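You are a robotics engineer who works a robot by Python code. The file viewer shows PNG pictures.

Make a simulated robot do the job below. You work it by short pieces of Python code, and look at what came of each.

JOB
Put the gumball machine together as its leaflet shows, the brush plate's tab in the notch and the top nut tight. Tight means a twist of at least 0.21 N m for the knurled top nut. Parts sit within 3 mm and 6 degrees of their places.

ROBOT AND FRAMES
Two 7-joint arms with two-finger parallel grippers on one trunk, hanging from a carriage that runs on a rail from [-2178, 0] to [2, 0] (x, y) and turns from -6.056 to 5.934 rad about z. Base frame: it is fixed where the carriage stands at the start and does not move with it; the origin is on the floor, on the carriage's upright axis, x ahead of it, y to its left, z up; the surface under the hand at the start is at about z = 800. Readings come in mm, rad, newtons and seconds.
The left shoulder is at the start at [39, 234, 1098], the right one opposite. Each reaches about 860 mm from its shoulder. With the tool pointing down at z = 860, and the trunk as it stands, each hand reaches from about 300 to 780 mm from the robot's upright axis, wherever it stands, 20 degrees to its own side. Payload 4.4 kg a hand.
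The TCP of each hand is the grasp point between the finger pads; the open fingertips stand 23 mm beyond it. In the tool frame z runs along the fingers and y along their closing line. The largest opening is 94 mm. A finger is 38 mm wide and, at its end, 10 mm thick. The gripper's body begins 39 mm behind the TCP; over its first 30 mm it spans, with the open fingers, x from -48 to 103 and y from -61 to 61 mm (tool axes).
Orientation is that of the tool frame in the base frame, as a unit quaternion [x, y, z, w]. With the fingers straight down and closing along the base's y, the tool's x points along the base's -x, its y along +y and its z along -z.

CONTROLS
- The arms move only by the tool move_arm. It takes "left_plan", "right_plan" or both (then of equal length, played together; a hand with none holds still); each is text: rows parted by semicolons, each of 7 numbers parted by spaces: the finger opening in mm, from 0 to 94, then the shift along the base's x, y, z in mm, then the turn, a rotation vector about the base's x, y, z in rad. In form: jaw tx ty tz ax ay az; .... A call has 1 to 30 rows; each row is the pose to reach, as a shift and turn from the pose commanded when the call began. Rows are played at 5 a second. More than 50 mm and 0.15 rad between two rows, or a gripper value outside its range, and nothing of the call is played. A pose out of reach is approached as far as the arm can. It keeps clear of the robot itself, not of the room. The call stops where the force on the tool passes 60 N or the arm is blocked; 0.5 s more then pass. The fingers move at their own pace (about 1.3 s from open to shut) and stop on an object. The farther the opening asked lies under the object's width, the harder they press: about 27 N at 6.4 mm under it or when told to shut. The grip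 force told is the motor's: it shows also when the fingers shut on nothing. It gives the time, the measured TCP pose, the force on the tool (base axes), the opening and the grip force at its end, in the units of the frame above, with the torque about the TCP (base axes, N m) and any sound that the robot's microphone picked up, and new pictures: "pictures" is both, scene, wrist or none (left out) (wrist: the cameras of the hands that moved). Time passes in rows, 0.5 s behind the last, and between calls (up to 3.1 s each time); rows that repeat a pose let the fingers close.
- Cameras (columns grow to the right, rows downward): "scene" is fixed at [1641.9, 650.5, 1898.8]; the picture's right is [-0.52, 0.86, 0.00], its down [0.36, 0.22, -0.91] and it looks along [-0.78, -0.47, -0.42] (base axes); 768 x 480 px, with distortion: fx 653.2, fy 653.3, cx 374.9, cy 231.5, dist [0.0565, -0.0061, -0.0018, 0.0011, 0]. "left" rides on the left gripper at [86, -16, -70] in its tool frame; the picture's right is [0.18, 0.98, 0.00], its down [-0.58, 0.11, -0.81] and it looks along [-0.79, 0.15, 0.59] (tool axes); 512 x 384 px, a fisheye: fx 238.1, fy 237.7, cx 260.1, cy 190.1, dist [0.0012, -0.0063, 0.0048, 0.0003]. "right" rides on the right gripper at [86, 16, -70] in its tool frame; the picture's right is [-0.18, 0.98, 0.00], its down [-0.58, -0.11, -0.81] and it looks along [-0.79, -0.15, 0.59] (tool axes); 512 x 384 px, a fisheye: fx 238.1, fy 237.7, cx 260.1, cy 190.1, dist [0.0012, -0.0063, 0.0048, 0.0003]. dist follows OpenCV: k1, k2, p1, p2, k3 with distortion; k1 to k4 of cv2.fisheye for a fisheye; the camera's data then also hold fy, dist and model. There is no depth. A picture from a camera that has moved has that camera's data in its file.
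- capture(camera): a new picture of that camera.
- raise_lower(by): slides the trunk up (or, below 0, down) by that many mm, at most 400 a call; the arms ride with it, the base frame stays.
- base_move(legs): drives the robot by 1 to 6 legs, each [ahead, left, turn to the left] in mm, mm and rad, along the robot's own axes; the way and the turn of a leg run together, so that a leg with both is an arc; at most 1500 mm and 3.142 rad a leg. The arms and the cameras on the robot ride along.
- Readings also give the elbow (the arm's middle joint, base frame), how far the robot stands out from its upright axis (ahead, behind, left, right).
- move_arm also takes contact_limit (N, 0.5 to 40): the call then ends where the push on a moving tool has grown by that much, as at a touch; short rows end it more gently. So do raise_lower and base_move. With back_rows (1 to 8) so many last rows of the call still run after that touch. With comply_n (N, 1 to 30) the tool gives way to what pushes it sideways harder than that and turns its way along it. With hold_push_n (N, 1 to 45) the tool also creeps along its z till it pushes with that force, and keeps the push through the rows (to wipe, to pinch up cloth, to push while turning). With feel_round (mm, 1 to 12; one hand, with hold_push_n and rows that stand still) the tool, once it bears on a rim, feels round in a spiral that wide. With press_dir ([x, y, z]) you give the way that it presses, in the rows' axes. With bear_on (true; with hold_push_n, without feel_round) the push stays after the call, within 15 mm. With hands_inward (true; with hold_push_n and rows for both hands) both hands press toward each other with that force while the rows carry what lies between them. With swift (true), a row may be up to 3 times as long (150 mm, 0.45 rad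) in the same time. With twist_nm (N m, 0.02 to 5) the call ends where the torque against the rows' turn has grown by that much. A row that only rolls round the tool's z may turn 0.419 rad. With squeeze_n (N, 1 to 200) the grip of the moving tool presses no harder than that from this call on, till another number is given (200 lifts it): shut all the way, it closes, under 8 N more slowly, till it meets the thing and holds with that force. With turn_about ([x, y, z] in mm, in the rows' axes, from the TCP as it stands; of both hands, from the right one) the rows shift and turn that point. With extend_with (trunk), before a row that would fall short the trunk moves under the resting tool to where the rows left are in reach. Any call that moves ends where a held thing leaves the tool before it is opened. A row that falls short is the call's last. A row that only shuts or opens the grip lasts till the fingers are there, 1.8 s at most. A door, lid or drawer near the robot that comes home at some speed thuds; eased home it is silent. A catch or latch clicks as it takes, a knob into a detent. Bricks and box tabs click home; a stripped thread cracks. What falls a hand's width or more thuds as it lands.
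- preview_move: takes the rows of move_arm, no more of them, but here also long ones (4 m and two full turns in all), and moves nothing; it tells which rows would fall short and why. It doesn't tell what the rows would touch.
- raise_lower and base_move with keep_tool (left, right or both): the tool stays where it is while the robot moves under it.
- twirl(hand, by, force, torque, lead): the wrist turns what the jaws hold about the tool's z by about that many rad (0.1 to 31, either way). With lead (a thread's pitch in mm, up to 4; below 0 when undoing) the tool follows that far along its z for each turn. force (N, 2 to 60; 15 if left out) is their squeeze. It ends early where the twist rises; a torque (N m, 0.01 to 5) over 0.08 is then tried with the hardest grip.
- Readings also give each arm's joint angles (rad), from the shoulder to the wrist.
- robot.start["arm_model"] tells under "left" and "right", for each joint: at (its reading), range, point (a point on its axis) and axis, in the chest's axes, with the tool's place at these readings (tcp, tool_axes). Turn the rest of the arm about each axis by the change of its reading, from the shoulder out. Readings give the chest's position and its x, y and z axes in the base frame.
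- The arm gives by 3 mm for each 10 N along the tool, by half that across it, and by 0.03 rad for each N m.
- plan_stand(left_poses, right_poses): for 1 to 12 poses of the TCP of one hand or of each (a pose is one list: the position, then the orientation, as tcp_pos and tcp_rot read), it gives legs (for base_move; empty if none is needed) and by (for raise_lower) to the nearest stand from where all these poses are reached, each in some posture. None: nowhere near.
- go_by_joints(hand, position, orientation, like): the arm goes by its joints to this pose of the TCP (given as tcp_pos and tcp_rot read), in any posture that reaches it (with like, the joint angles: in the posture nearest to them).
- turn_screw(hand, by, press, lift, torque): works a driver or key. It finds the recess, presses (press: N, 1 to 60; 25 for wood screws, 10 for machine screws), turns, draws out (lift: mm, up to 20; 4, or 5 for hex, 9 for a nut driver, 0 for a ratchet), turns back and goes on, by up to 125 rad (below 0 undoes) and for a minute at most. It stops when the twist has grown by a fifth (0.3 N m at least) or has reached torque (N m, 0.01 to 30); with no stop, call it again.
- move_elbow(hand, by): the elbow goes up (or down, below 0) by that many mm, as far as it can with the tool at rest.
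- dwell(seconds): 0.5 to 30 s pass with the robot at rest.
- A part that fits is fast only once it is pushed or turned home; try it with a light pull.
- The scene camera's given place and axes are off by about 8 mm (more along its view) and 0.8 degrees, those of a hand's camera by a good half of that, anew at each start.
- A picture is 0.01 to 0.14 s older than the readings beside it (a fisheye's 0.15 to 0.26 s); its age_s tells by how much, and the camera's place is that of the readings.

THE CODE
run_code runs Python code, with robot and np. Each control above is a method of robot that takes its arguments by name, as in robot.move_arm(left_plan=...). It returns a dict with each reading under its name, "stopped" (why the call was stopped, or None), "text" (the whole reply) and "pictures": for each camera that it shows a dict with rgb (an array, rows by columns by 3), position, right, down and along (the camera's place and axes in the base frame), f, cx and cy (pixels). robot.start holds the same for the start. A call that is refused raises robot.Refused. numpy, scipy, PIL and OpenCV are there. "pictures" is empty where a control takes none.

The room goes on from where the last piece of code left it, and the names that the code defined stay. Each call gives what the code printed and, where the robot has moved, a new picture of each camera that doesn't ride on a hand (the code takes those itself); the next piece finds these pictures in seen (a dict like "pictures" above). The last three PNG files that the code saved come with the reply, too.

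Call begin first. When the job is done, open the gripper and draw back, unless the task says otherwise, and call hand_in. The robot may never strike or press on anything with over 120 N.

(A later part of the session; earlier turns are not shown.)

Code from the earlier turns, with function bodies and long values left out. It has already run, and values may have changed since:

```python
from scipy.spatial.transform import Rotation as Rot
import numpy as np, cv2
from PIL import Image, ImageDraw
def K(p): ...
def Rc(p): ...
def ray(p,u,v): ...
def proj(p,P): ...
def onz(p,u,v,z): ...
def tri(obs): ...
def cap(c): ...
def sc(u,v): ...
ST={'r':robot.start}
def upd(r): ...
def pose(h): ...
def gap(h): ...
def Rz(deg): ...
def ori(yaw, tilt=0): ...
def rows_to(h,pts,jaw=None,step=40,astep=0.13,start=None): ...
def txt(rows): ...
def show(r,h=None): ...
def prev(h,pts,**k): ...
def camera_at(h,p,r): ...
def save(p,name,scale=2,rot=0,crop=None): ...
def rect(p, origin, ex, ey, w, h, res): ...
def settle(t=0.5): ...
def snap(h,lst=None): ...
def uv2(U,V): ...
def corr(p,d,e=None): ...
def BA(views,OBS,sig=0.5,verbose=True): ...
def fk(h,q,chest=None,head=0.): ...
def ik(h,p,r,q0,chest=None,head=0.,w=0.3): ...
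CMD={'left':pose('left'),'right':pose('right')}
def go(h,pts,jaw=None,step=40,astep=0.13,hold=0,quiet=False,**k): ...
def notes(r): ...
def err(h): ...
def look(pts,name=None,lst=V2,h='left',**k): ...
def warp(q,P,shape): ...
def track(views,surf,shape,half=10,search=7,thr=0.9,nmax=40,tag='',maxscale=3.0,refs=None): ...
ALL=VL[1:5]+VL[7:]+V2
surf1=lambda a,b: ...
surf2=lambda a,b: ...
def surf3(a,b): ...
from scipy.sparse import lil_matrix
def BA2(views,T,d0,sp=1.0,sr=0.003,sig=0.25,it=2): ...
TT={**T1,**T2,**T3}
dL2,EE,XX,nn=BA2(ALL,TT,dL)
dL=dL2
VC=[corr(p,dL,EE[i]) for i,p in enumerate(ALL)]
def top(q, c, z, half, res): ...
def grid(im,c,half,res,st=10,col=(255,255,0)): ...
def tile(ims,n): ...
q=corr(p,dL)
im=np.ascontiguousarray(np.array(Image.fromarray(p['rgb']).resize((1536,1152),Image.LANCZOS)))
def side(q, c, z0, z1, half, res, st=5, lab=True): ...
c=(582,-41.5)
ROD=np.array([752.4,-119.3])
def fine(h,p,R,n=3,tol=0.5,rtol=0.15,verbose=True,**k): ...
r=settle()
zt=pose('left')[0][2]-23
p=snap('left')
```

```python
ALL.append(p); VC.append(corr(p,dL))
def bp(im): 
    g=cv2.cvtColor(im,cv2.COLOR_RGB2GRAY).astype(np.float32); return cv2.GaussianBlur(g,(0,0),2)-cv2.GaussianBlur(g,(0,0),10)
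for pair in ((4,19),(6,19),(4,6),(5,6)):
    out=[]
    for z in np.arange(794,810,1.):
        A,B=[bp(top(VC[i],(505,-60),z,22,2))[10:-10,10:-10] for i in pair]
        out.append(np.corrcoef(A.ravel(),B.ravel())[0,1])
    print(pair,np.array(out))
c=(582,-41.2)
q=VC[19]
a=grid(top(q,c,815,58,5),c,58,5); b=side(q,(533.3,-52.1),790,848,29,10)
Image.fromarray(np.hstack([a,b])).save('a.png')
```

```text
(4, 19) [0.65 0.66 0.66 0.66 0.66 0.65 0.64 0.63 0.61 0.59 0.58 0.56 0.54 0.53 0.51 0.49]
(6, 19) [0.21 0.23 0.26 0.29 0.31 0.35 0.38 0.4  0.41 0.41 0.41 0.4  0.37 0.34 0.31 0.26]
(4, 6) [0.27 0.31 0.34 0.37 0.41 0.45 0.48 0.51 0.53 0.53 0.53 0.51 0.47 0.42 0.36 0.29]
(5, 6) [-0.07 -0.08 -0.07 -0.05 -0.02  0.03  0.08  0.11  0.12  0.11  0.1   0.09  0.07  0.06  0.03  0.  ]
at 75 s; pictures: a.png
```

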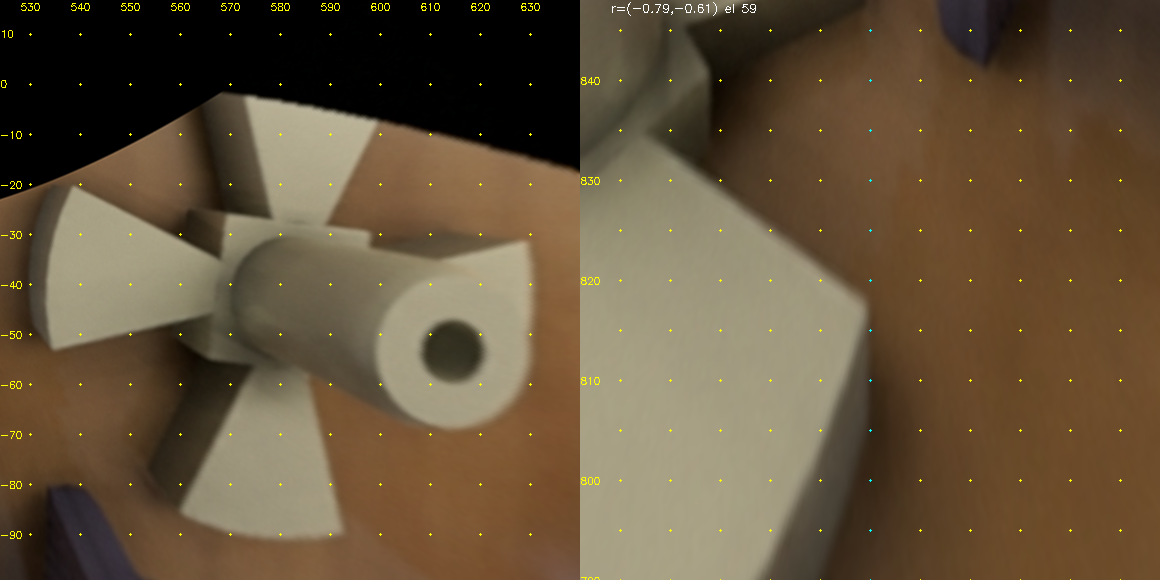

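```python
# nominal camera in the tool frame, from the readings
pc=np.mean([p['R'].inv().apply(p['position']-p['tcp']) for p in ALL[4:]],0)
Rcam=Rot.from_matrix(np.array([p['R'].inv().as_matrix()@Rc(p) for p in ALL[4:]])).mean().as_matrix()
print(pc,Rcam.T, np.std([p['R'].inv().apply(p['position']-p['tcp']) for p in ALL[4:]],0))
def toolcam(p,d):
    q=dict(p); q['position']=pc.copy(); q['right'],q['down'],q['along']=Rcam.T
    return corr(q,d)
ims=[]
for i,g in ((11,94.2),(19,30.3)):
    q=toolcam(ALL[i],dL)
    im=np.ascontiguousarray(rect(q,[19,70,-5],[0,-1,0],[0,0,1],140,35,10))
    for y in range(-65,70,5):
        for z in range(0,30,5): cv2.circle(im,((70-y)*10,(z+5)*10),1,(255,255,0),-1)
        if y%10==0: cv2.putText(im,str(y),((70-y)*10-10,12),0,0.4,(255,255,0))
    for s in (-1,1): cv2.circle(im,(int((70-s*g/2)*10),280),3,(0,255,255),-1)
    ims.append(im)
Image.fromarray(np.vstack(ims)).save('a.png')
print(toolcam(ALL[11],dL)['position'])
```

```text
[ 86.43 -15.85 -70.13] [[ 0.18  0.98 -0.  ]
 [-0.58  0.11 -0.81]
 [-0.79  0.15  0.59]] [0.71 1.04 0.66]
[ 94.08 -14.63 -72.05]
at 75 s; pictures: a.png
```

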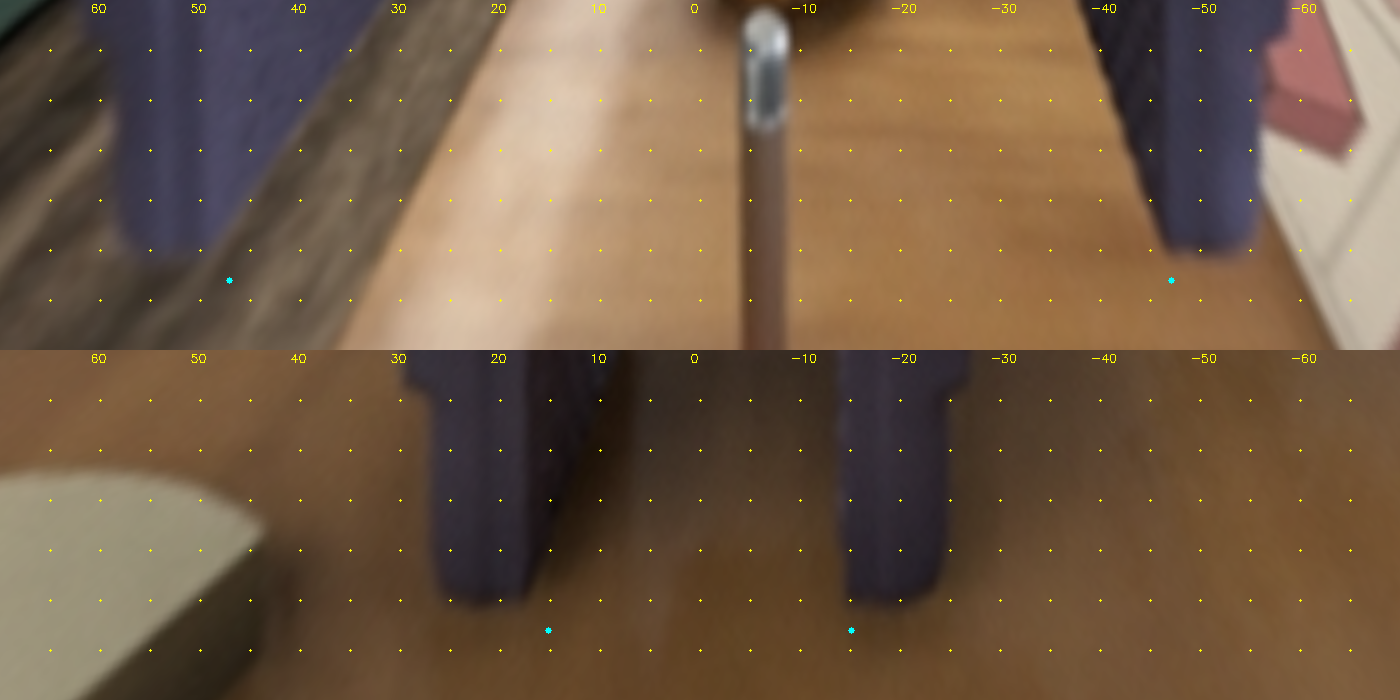

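```python
pc=np.array([86.,-16.,-70.])
FP=[]
for g,y,z in ((94.2,53.6,20.9),(94.2,-51.0,20.5),(30.3,21.9,20.6),(30.3,-19.0,20.7)):
    FP.append((g,np.sign(y),proj(toolcam(ALL[11],dL)|{'position':np.array([94.08,-14.63,-72.05])},[19,y,z])[0]))
def avgpose(p):
    # nominal camera pose from both the TCP reading and the picture's data
    q=dict(p)
    if 'tcp' in p:
        Ra=Rot.from_matrix(np.array([Rc(p),p['R'].as_matrix()@Rcam])).mean().as_matrix()
        q['position']=(p['position']+p['tcp']+Ra@Rcam.T@pc)/2; q['right'],q['down'],q['along']=Ra.T
    return q
from scipy.optimize._numdiff import approx_derivative
def BA3(views,T,d0,sp=0.6,sr=0.002,sig=0.15,si=1e-3,loose=(),sf=0.4):
    names=[n for n in T if len(T[n])>=3]; nv=len(views); G=10
    vv=[corr(p,d0) for p in views]
    X0=np.array([tri([(vv[i],*T[n][i]) for i in T[n]])[0] for n in names])
    js=[[j for j,n in enumerate(names) if i in T[n]] for i in range(nv)]
    ob=[np.array([T[names[j]][i] for j in js[i]]).reshape(-1,2) for i in range(nv)]
    SP=np.tile(np.array([sp]*3+[sr]*3),(nv,1)); SP[list(loose)]*=5
    def intr(q,x):
        q=dict(q); s=1+x[6]; q['f']*=s; q['fy']*=s; q['cx']+=x[7]*238; q['cy']+=x[8]*238; return q
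    def f(x):
        d=x[:6]; E=x[G:G+6*nv].reshape(-1,6); X=x[G+6*nv:].reshape(-1,3); res=[]
        for i in range(nv):
            if js[i]: res.append(((proj(intr(corr(views[i],d,E[i]),x),X[js[i]])-ob[i])/sig).ravel())
        res+= [d[:3]/6,d[3:]/0.008,x[6:9]/si,x[9:10]/1.,(E/SP).ravel()]
        q=intr(toolcam(views[0],d),x)
        res+=[(proj(q,[19,s*(g/2+5+x[9]),23])[0]-uv)/sf for g,s,uv in FP]
        return np.concatenate(res)
    x=np.r_[d0,np.zeros(4+6*nv),X0.ravel()]; n=len(f(x)); S=lil_matrix((n,len(x)),dtype=int); k=0
    for i in range(nv):
        for j in js[i]:
            S[k:k+2,:G]=1; S[k:k+2,G+6*i:G+6+6*i]=1; S[k:k+2,G+6*nv+3*j:G+3+6*nv+3*j]=1; k+=2
    no=k
    for c in range(G+6*nv): S[k+c,c]=1
    S[n-8:,:G]=1
    for _ in range(12):
        r_=f(x); J=approx_derivative(f,x,sparsity=S).toarray()
        w=np.ones(n); rr=np.repeat(np.linalg.norm(r_[:no].reshape(-1,2),axis=1),2); w[:no]=1/(1+(rr/2.)**2) if _>2 else 1/np.sqrt(1+rr/3)
        H=J.T@(J*w[:,None]); x=x-np.linalg.solve(H+1e-9*np.eye(len(x)),J.T@(w*r_))
    r_=f(x); e=np.linalg.norm(r_[:no].reshape(-1,2),axis=1)*sig; E=x[G:G+6*nv].reshape(-1,6)
    ok=[i for i in range(nv) if i not in loose and len(js[i])>30]
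    print('median px %.4f'%np.median(e),'cam in tool',toolcam(views[0],x[:6])['position'],'rot',np.degrees(x[3:6]),'intr',x[6:9]*238,'c',x[9],'finger res',r_[-8:]*sf,'pose rms',E[ok,:3].std(0),np.degrees(E[ok,3:].std(0)))
    return x[:6],E,dict(zip(names,x[G+6*nv:].reshape(-1,3))),x[6:9]
A0=ALL[:19]
print('camera data only'); o1=BA3(A0,TT,dL,loose=(0,1,2,3))
print('averaged'); o2=BA3([avgpose(p) for p in A0],TT,dL,loose=(0,1,2,3))
print('averaged, free intrinsics'); o3=BA3([avgpose(p) for p in A0],TT,dL,loose=(0,1,2,3),si=0.01)
print('averaged, no fingers, free intr'); o4=BA3([avgpose(p) for p in A0],TT,dL,loose=(0,1,2,3),si=0.01,sf=50)
for o_ in (o1,o2,o3,o4): print(o_[2]['whole'],o_[2]['S1'],o_[2]['bA'])
```

```text
camera data only
median px 0.0737 cam in tool [ 94.17 -15.87 -69.93] rot [-0.38 -0.08 -0.03] intr [0.03 0.49 0.47] c 0.2844958286442472 finger res [-0.05  0.28 -0.08 -0.3  -0.56 -0.2  -0.4  -0.08] pose rms [0.5  0.66 0.49] [0.04 0.07 0.08]
averaged
median px 0.0757 cam in tool [ 94.3  -15.82 -70.06] rot [-0.39 -0.12 -0.02] intr [0.03 0.47 0.52] c 0.33055125354390597 finger res [-0.06  0.25 -0.02 -0.26 -0.52 -0.21 -0.44 -0.07] pose rms [0.43 0.51 0.4 ] [0.05 0.07 0.07]
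averaged, free intrinsics
median px 0.0737 cam in tool [ 94.26 -15.76 -70.11] rot [-0.43 -0.05 -0.02] intr [0.03 0.82 0.79] c 0.3289406295076051 finger res [-0.07  0.25 -0.03 -0.27 -0.54 -0.23 -0.46 -0.09] pose rms [0.4  0.56 0.39] [0.05 0.07 0.07]
averaged, no fingers, free intr
median px 0.0729 cam in tool [ 93.58 -14.57 -71.81] rot [-0.4   0.04 -0.03] intr [-0.04  1.11  0.76] c 0.002487961337201007 finger res [-2.7  -3.06 -0.82 -3.38 -3.4  -3.69 -1.76 -3.34] pose rms [0.28 0.22 0.38] [0.05 0.07 0.07]
[581.4  -41.69 836.81] [570.25   6.45 811.9 ] [484.65  -9.04 802.31]
[581.21 -41.86 836.83] [570.07   6.35 811.88] [484.35  -9.11 802.35]
[581.1  -41.78 836.86] [569.95   6.4  811.93] [484.27  -9.07 802.43]
[581.54 -41.33 839.45] [570.4    6.56 814.72] [485.32  -8.84 805.36]
at 75 s; pictures: none, as the robot has not moved
```

```python
o5=BA3([avgpose(p) for p in A0],TT,dL,loose=(0,1,2,3),si=1e-5,sf=50)
dL,EE,XX=o5[:3]; print(XX['whole'])
VC=[corr(avgpose(p),dL,EE[i]) for i,p in enumerate(A0)]
def cam(p): return corr(avgpose(p),dL)
TIP=np.array([0,1.4,20.6])
WH=np.array([581.7,-41.3])
Rw=ori(-96.8,45); gW=TIP+[8,0,0]
Pw=np.array([*WH,825.])-Rw.apply(gW); print(Pw)
go('left',[([540,-60,960],ori(-92,10)),(Pw+[0,0,90],Rw)],jaw=50,hold=1)
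go('left',[(Pw+[0,0,35],Rw)],hold=2); print(err('left'))
fine('left',Pw+[0,0,35],Rw,n=1); settle()
p=snap('left'); q=cam(p); save(p,'a',2,180)
Image.fromarray(side(q,WH,795,875,60,8)).save('b.png')
```

```text
median px 0.0770 cam in tool [ 94.1  -15.09 -71.45] rot [-0.3  -0.15 -0.05] intr [0. 0. 0.] c 0.0027355475473377568 finger res [-2.49 -2.15 -0.31 -2.45 -3.   -2.67 -1.23 -2.32] pose rms [0.36 0.32 0.44] [0.06 0.07 0.07]
[581.82 -41.64 838.48]
[581.36 -32.29 845.22]
left pos [582.3 -29.9 936.1] rot [0.692, 0.612, -0.286, 0.255] F [-0.4, 0.2, 0.3] M [0.02, 0.01, 0.01] gap 50.4 grip 0.1
  t 77.1 stopped None {}
left pos [581.  -31.1 880.1] rot [0.692, 0.612, -0.286, 0.254] F [0.2, 0.5, -0.3] M [-0.01, 0.0, 0.0] gap 50.4 grip 0.1
  t 78.1 stopped None {}
(array([-0.36,  1.19, -0.12]), array([ 0.01, -0.09, -0.19]))
fine 1 target-meas [-0.54  1.11 -1.08] [-0.01  0.09  0.19]
at 79 s; pictures: scene, a.png, b.png
```

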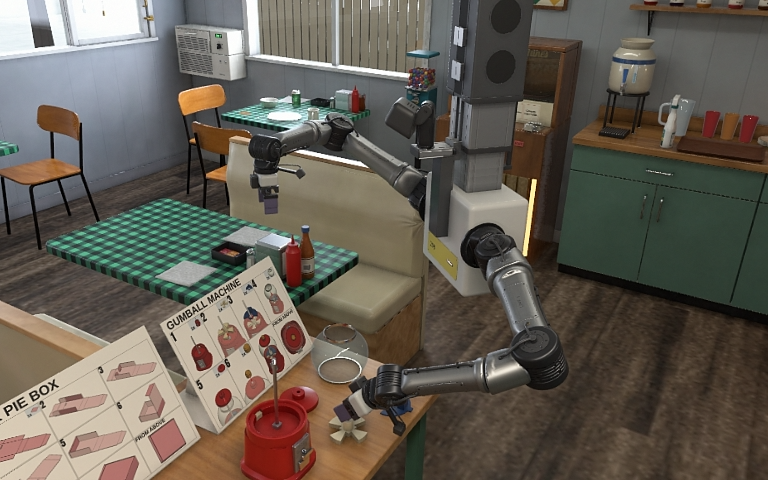

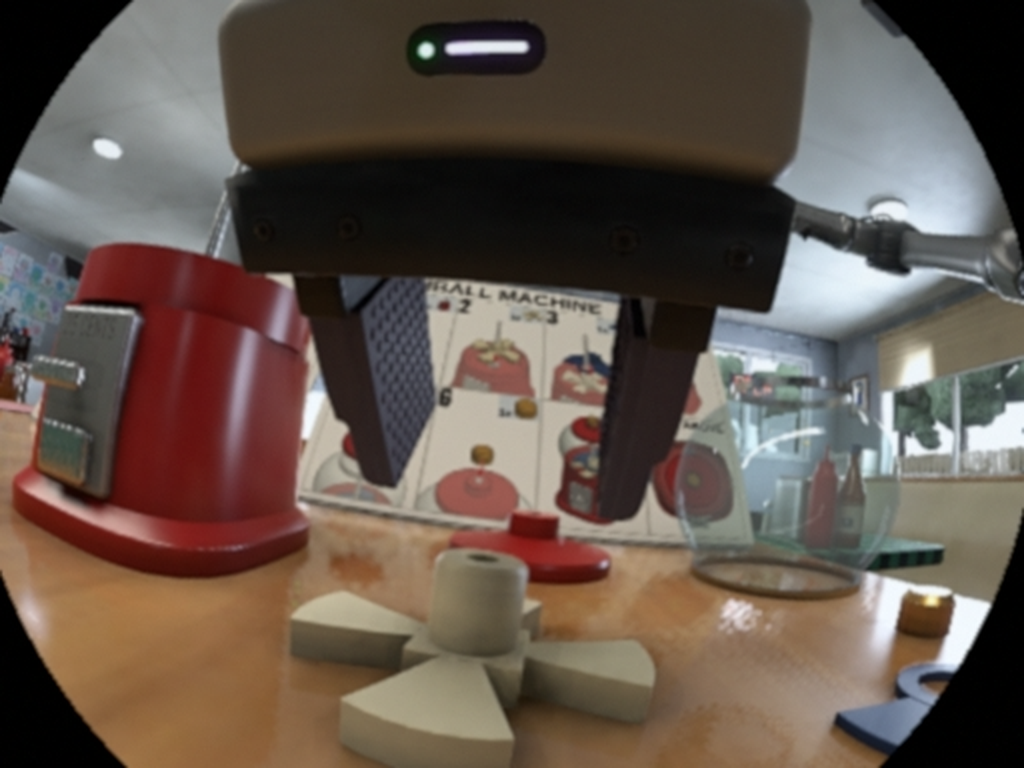

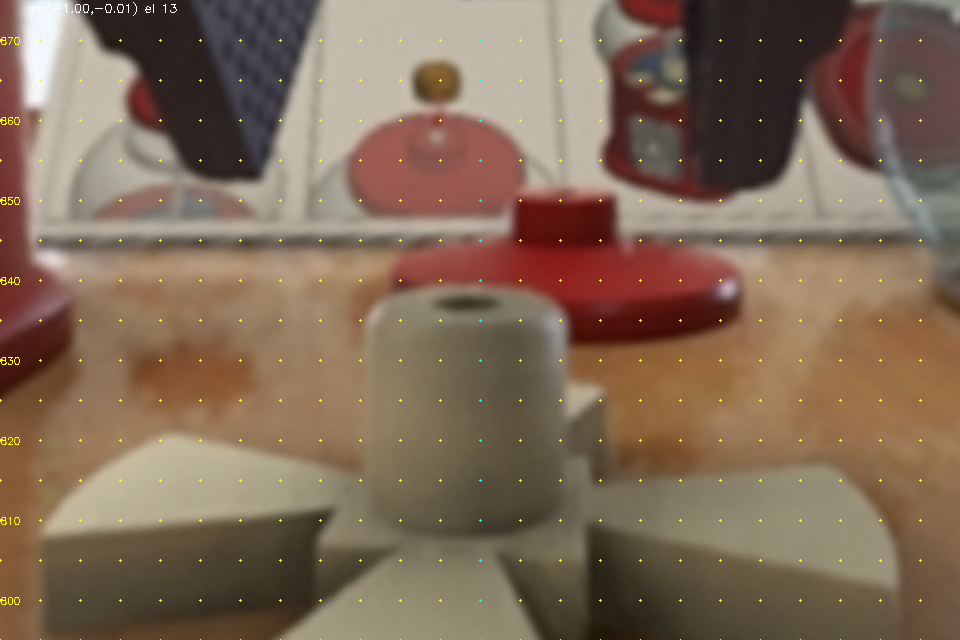

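```python
print(CMD['left'][0],pose('left')[0])
c0=CMD['left'][0].copy(); Rcw=CMD['left'][1]
r=go('left',[(c0+[1.0,0.4,-36],Rcw)],jaw=40,step=10,contact_limit=4,hold=1); settle(); print(err('left'))
p=snap('left'); q=cam(p); save(p,'a',2,180)
Image.fromarray(side(q,WH,795,875,60,8)).save('b.png')
print(pose('left')[0],q['position']-pose('left')[1].apply(toolcam(p,dL)['position']))
```

```text
[581.73 -33.47 880.35] [582.  -33.4 881.3]
left pos [581.7 -32.7 846.1] rot [0.692, 0.612, -0.286, 0.255] F [1.1, 0.2, 0.8] M [-0.02, 0.03, 0.02] gap 40.2 grip 0.0
  t 81.2 stopped None {}
(array([-1.33,  0.37,  1.55]), array([ 0.03, -0.29, -0.23]))
[581.4 -32.7 845.9] [581.25 -32.42 845.08]
at 82 s; pictures: scene, a.png, b.png
```

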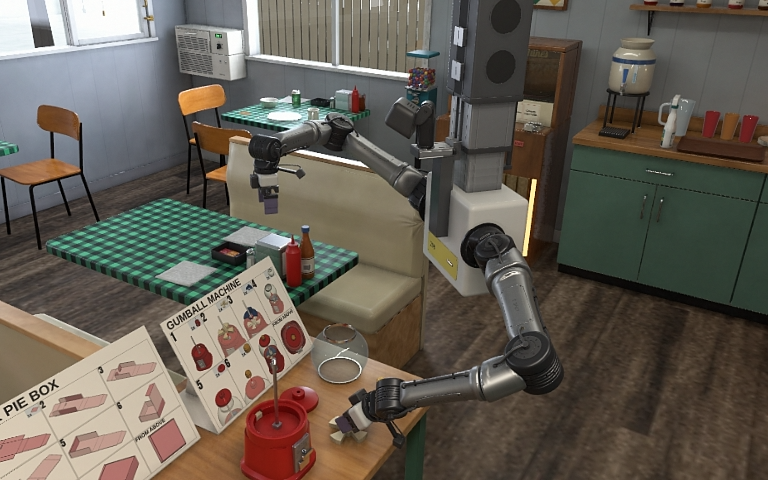

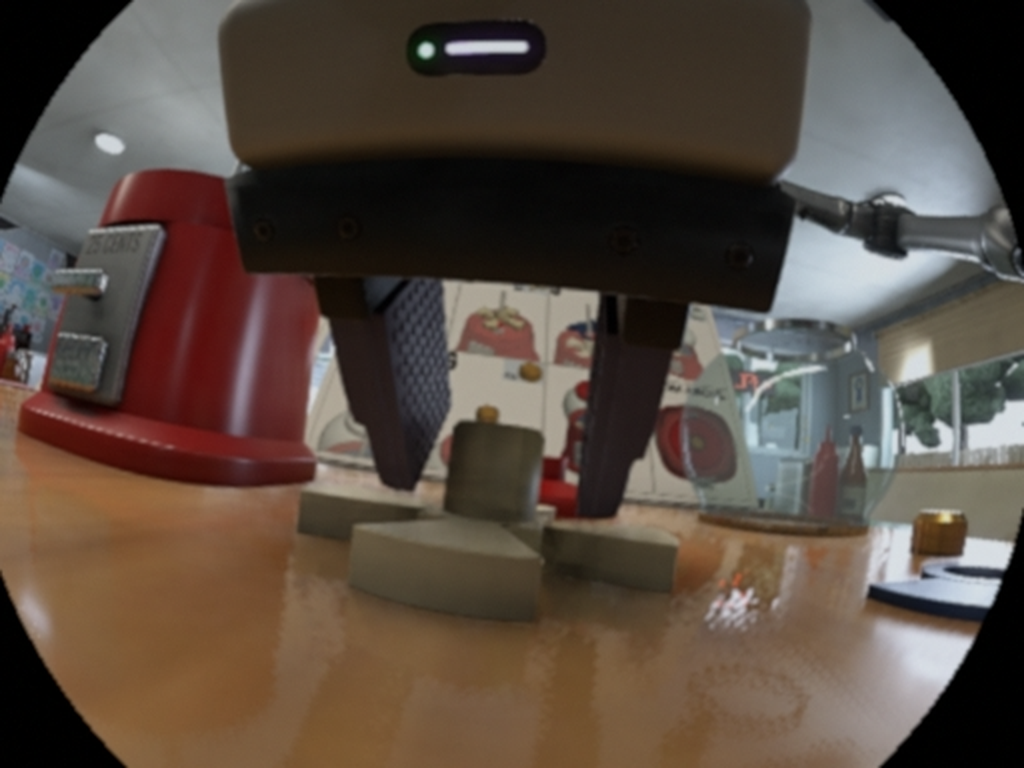

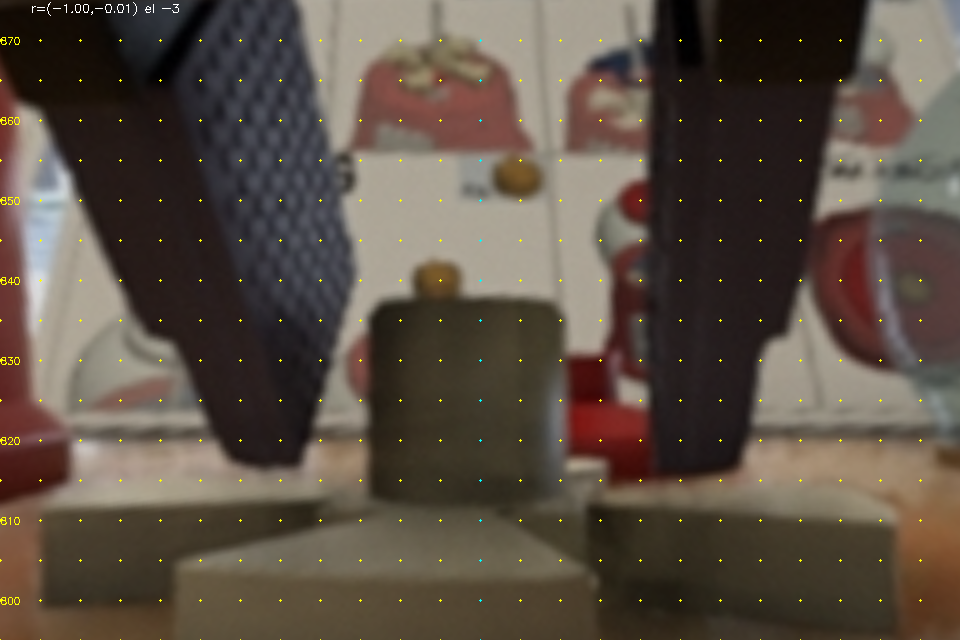

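```python
r=go('left',[(CMD['left'][0]+[2.0,-0.2,-1.5],None)],jaw=34,contact_limit=4,hold=2); settle()
pa=snap('left'); print(pose('left')[0],err('left'))
r=go('left',[(CMD['left'][0],None)],jaw=0,squeeze_n=20,hold=6); settle()
pb=snap('left'); PICK=(CMD['left'],pose('left'),pb); show(ST['r'],'left')
r=go('left',[(CMD['left'][0]+[0,0,40],None)],step=15,hold=2); settle()
pc_=snap('left'); save(pc_,'a',2,180)
Image.fromarray(tile([side(cam(pa),WH,795,845,60,6),side(cam(pb),WH,795,845,60,6),side(cam(pc_),WH,835,885,60,6)],1)).save('b.png')
```

```text
left pos [583.  -33.1 843.2] rot [0.692, 0.613, -0.285, 0.254] F [0.7, 0.7, 0.1] M [-0.05, -0.03, -0.01] gap 34.1 grip 0.0
  t 82.7 stopped None {}
[582.9 -33.1 843.2] (array([-1.83,  0.17,  0.35]), array([ 0.11, -0.22, -0.26]))
left pos [582.9 -33.2 843.3] rot [0.691, 0.613, -0.286, 0.255] F [0.3, 0.5, 0.6] M [0.03, 0.03, 0.01] gap 24.3 grip 14.5
  t 85.6 stopped None {}
left pos [582.9 -33.2 843.3] rot [0.691, 0.613, -0.286, 0.254] F [-0.5, 0.6, 0.2] M [-0.02, 0.04, -0.01] gap 24.3 grip 15.0
  t 86.1 stopped None {}
left pos [583.  -34.2 883.7] rot [0.692, 0.612, -0.286, 0.255] F [0.2, 0.0, -0.4] M [0.02, 0.01, 0.0] gap 24.3 grip 15.1
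  t 87.3 stopped None {}
at 88 s; pictures: scene, a.png, b.png
```

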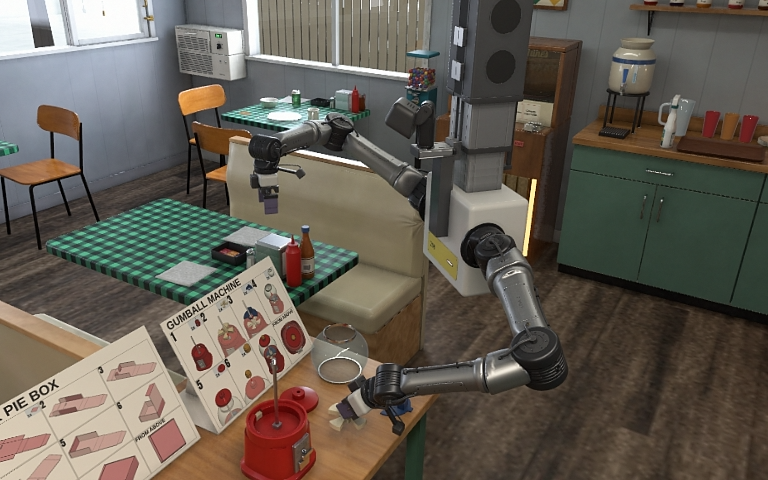

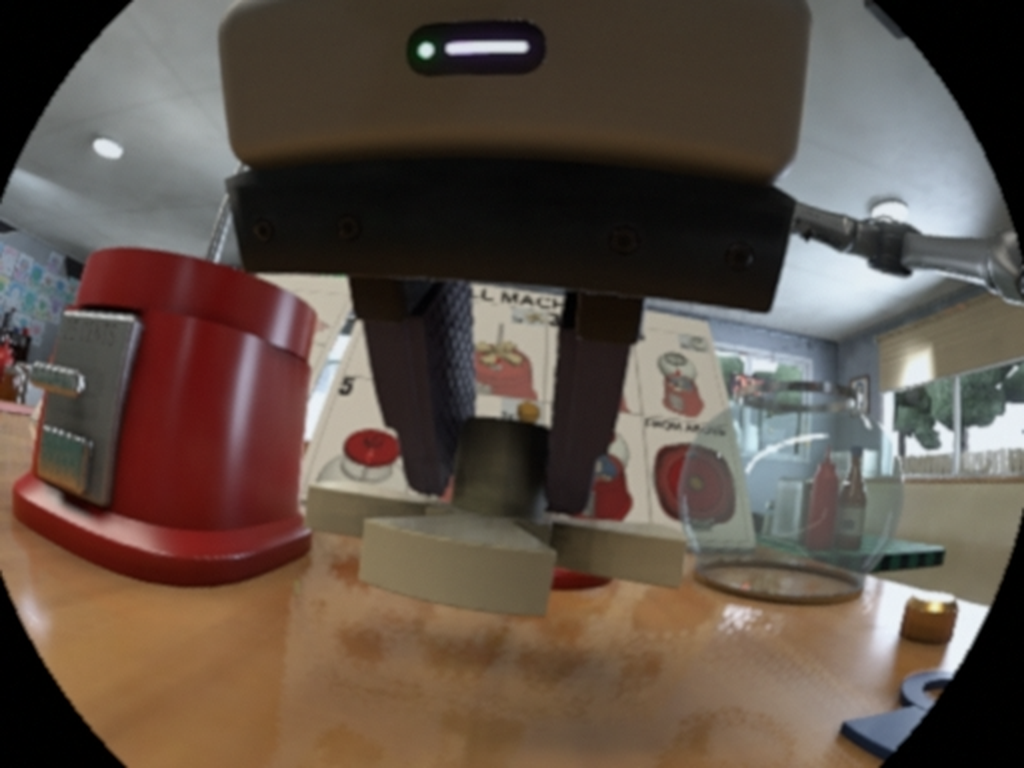

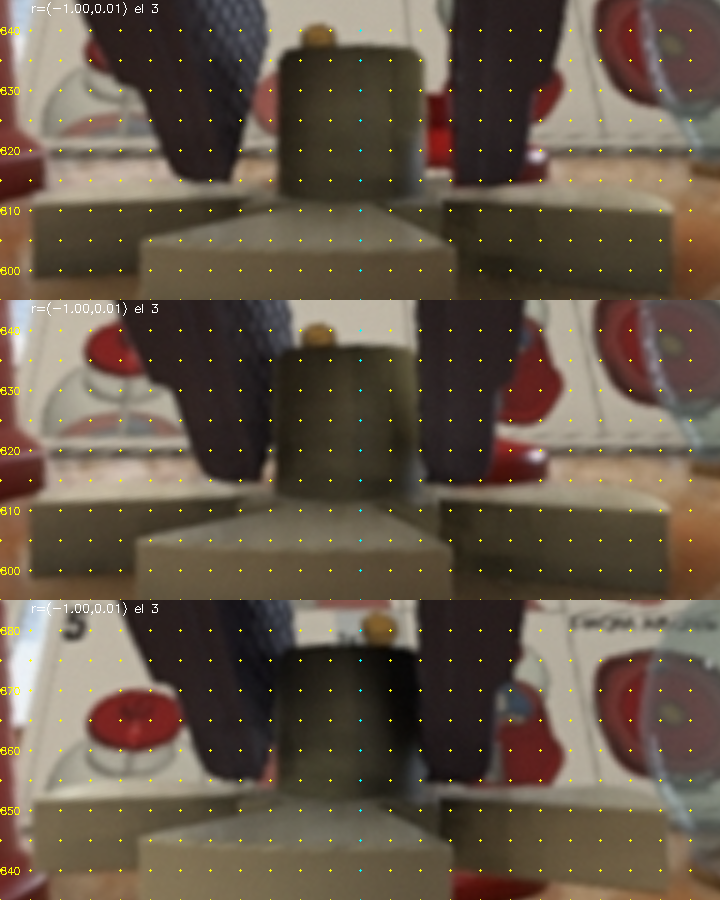

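```python
def tcp_of(p):
    # TCP pose from the averaged readings
    a=avgpose(p); R=Rot.from_matrix(Rc(a)@Rcam.T); return a['position']-R.apply(pc),R
Pp,Rp=tcp_of(pb); print(Pp,PICK[0][0])
WP=Rp.inv().apply(np.array([583.7,-41.4,800.3])-Pp); WZ=Rp.inv().apply([0,0,1]); print(WP,WZ)
Ri=Rz(7.3)*Rp
Rci=Rz(7.3)*CMD['left'][1]
Pi=np.array([*ROD,1083.5])-Ri.apply(WP); print(Pi)
prev('left',[(CMD['left'][0]*[1,1,0]+[0,0,Pi[2]+35],None),(Pi+[0,0,35],Rci),(Pi+[0,0,-185],Rci)],start=CMD['left'])
go('left',[(CMD['left'][0]*[1,1,0]+[0,0,Pi[2]+35],None),(Pi+[0,0,35],Rci)],step=30,hold=2)
go('left',[(Pi+[0,0,10],Rci)],step=10,hold=2,contact_limit=3); settle(0.8); print(err('left'))
p=snap('left'); P_,R_=tcp_of(p); print('wheel bottom',P_+R_.apply(WP),R_.apply(WZ))
save(p,'a',2,180)
Image.fromarray(side(cam(p),ROD,1050,1140,60,8)).save('b.png')
```

```text
[583.71 -33.16 843.31] [584.73 -33.27 842.85]
[24.62  0.9  36.2 ] [-0.71  0.   -0.71]
[ 751.37 -111.13 1126.51]
every row is in reach
left pos [ 750.4 -107.9 1162.6] rot [0.65, 0.656, -0.271, 0.271] F [-0.7, -0.5, -2.0] M [0.0, 0.01, -0.02] gap 24.3 grip 15.2
  t 91.7 stopped None {}
left pos [ 750.8 -108.6 1136.7] rot [0.65, 0.656, -0.271, 0.271] F [0.9, 0.3, -0.9] M [0.02, 0.0, -0.02] gap 24.3 grip 14.9
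  t 93.3 stopped None {}
(array([-0.67,  2.43,  0.39]), array([-0.06,  0.1 , -0.24]))
wheel bottom [ 751.48 -117.78 1093.52] [0. 0. 1.]
at 94 s; pictures: scene, a.png, b.png
```

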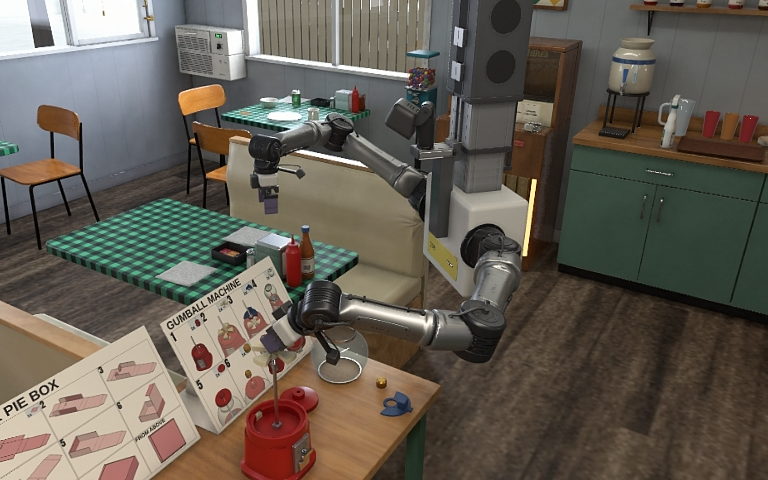

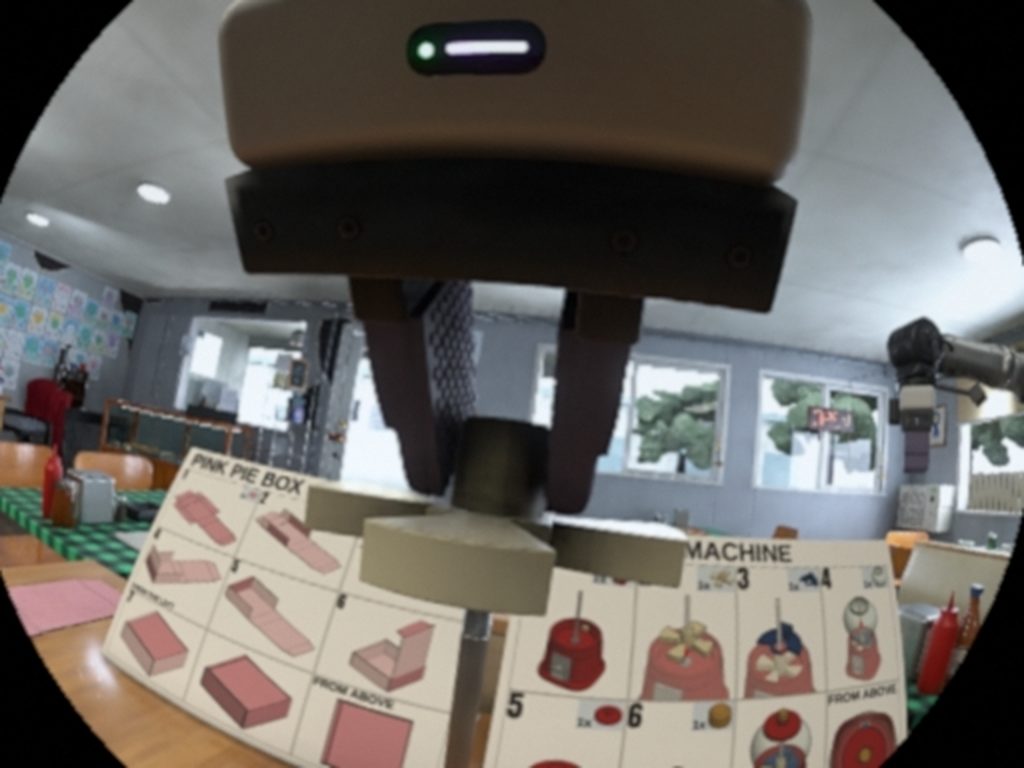

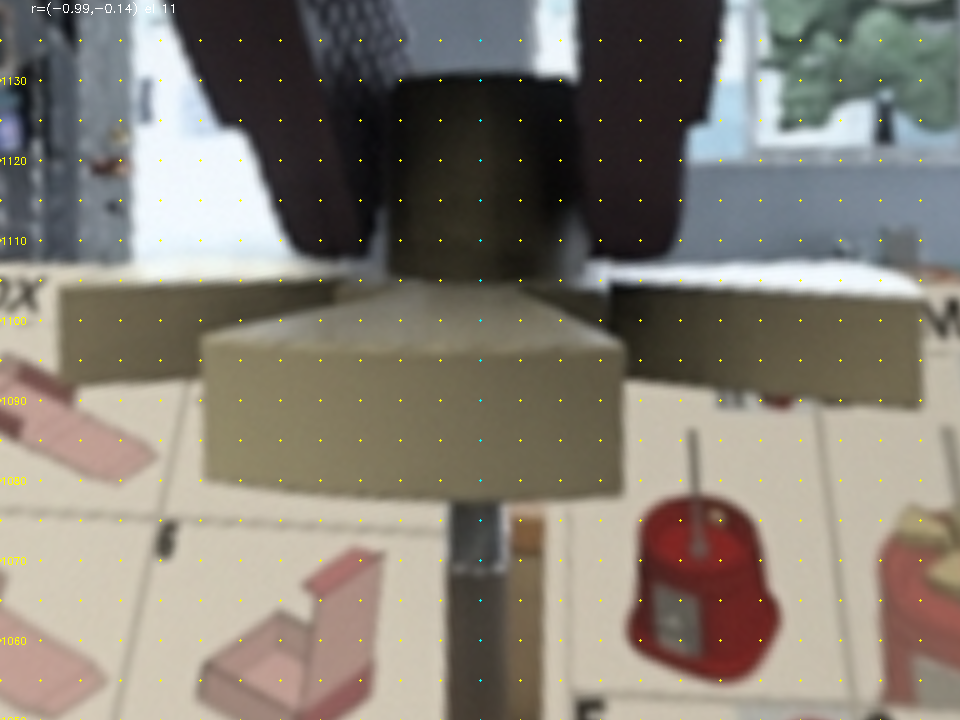

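```python
CMD['right']=pose('right'); print(pose('right')[0],ST['r']['right_joint angles'])
for tgt in ([520,-230,1150],[560,-230,1150],[560,-180,1150],[600,-250,1150]):
  for yaw in (0,20):
    print(tgt,yaw,end=' '); prev('right',[([400,-420,1190],ori(-15,20)),(tgt,ori(yaw,40))],start=CMD['right'])
```

```text
[ 224.7 -570.  1174.7] [2.218, 0.782, -2.028, 1.59, -1.127, 1.592, -2.433]
[520, -230, 1150] 0 every row is in reach
[520, -230, 1150] 20 every row is in reach
[560, -230, 1150] 0 every row is in reach
[560, -230, 1150] 20 every row is in reach
[560, -180, 1150] 0 every row is in reach
[560, -180, 1150] 20 every row is in reach
[600, -250, 1150] 0 every row is in reach
[600, -250, 1150] 20 right hand would fall short: row 13 (row 13: joint 7 at its end (1 is at the shoulder); short by 9.0 mm and 0.017 rad; another posture of the arm reaches the last pose; with extend_with the robot looks for a place from which the rows are in reach)
at 94 s; pictures: scene
```

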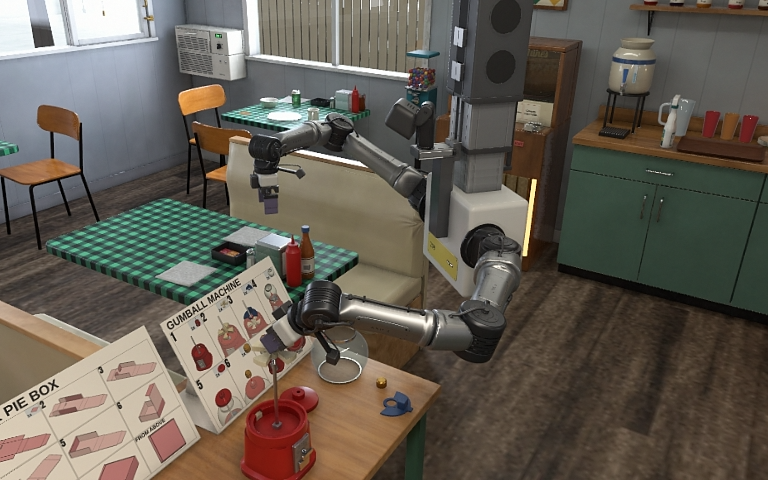

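```python
go('left',[(CMD['left'][0]+[0,0,20],None)],hold=1)
path=[([400,-420,1190],ori(-15,20)),([560,-220,1150],ori(5,45)),([610,-170,1100],ori(5,50))]
r=prev('right',path,start=CMD['right'])
if 'every row' in r['text']:
    go('right',path,hold=2); settle()
    pr=snap('right'); save(pr,'a',2,180); show(ST['r']); print(ST['r']['right_elbow'],ST['r']['chest position'])
```

```text
left pos [ 749.7 -109.8 1155.8] rot [0.65, 0.656, -0.271, 0.271] F [0.6, -1.0, -0.4] M [0.0, 0.01, -0.02] gap 24.3 grip 15.3
  t 94.8 stopped None {}
every row is in reach
right pos [ 609.2 -170.1 1100.8] rot [-0.039, 0.906, 0.019, 0.421] F [0.4, -0.2, 0.5] M [-0.02, -0.02, 0.02] gap 94.0 grip 0.0
  t 98.6 stopped None {}
left pos [ 750.  -109.3 1155.8] rot [0.65, 0.657, -0.27, 0.271] F [0.2, 0.5, -0.9] M [0.01, 0.0, -0.01] gap 24.3 grip 15.5
right pos [ 609.1 -170.  1101. ] rot [-0.039, 0.906, 0.019, 0.421] F [-0.2, 0.0, 0.2] M [-0.05, 0.01, 0.01] gap 94.0 grip 0.0
  t 99.1 stopped None {}
[205.6, -345.5, 1264.6] [-1.8, 0.7, 1155.9]
at 99 s; pictures: scene, a.png
```

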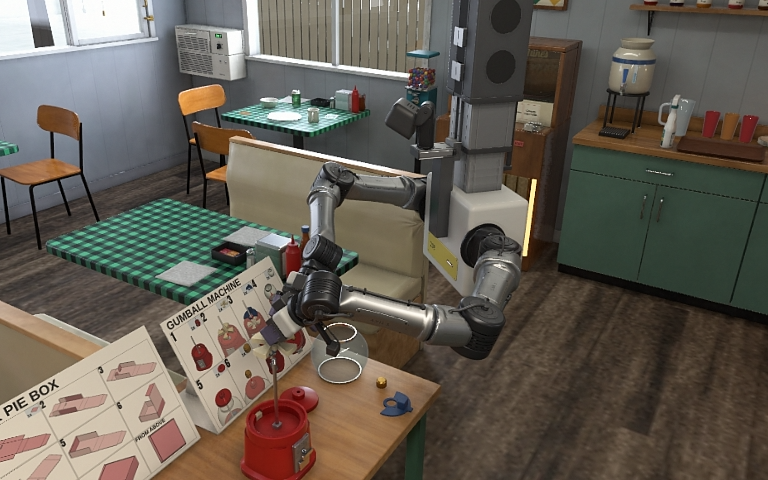

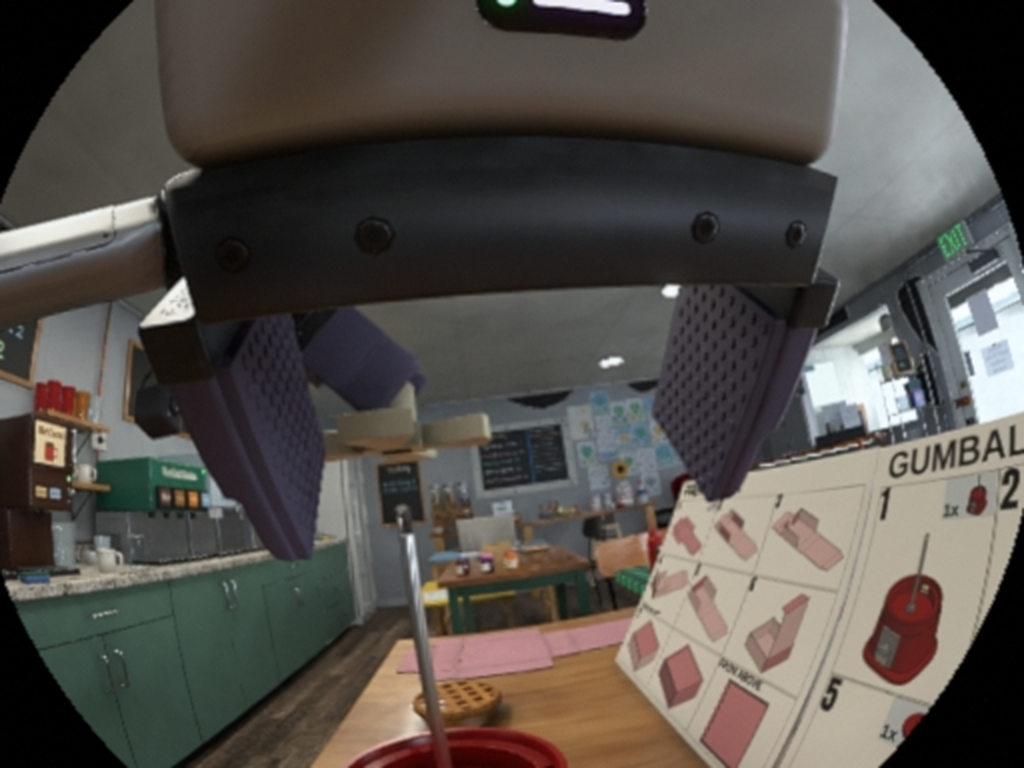

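```python
def snapn(h,n=4):
    ps=[snap(h) for _ in range(n)]; p=ps[-1]
    p['rgb']=np.mean([x['rgb'].astype(float) for x in ps],0).round().astype(np.uint8); return p
r=go('right',[([612,-152,1105],ori(8,50))],hold=2)
go('left',[(CMD['left'][0]+[1.0,-1.0,-25],None)],step=10,hold=2,contact_limit=3); settle(0.8)
def both(z0=1050,z1=1140,half=60,res=8):
    p=snapn('left'); P_,R_=tcp_of(p); print('wheel bottom',P_+R_.apply(WP),R_.apply(WZ)*57.3)
    pr=snapn('right')
    Image.fromarray(side(cam(p),ROD,z0,z1,half,res)).save('a.png')
    Image.fromarray(side(pr,ROD,z0,z1,half,res)).save('b.png')
    return p,pr
p,pr=both()
```

```text
right pos [ 611.4 -154.4 1107.6] rot [-0.066, 0.904, 0.031, 0.421] F [0.6, 0.3, 0.1] M [-0.02, -0.02, -0.01] gap 94.0 grip 0.1
  t 99.7 stopped None {}
left pos [ 749.8 -110.7 1132.5] rot [0.65, 0.657, -0.27, 0.271] F [0.6, -0.2, -0.5] M [0.02, 0.03, 0.01] gap 24.3 grip 15.1
  t 101.5 stopped None {}
wheel bottom [ 751.14 -119.16 1089.39] [ 0.28  0.03 57.3 ]
at 102 s; pictures: scene, a.png, b.png
```

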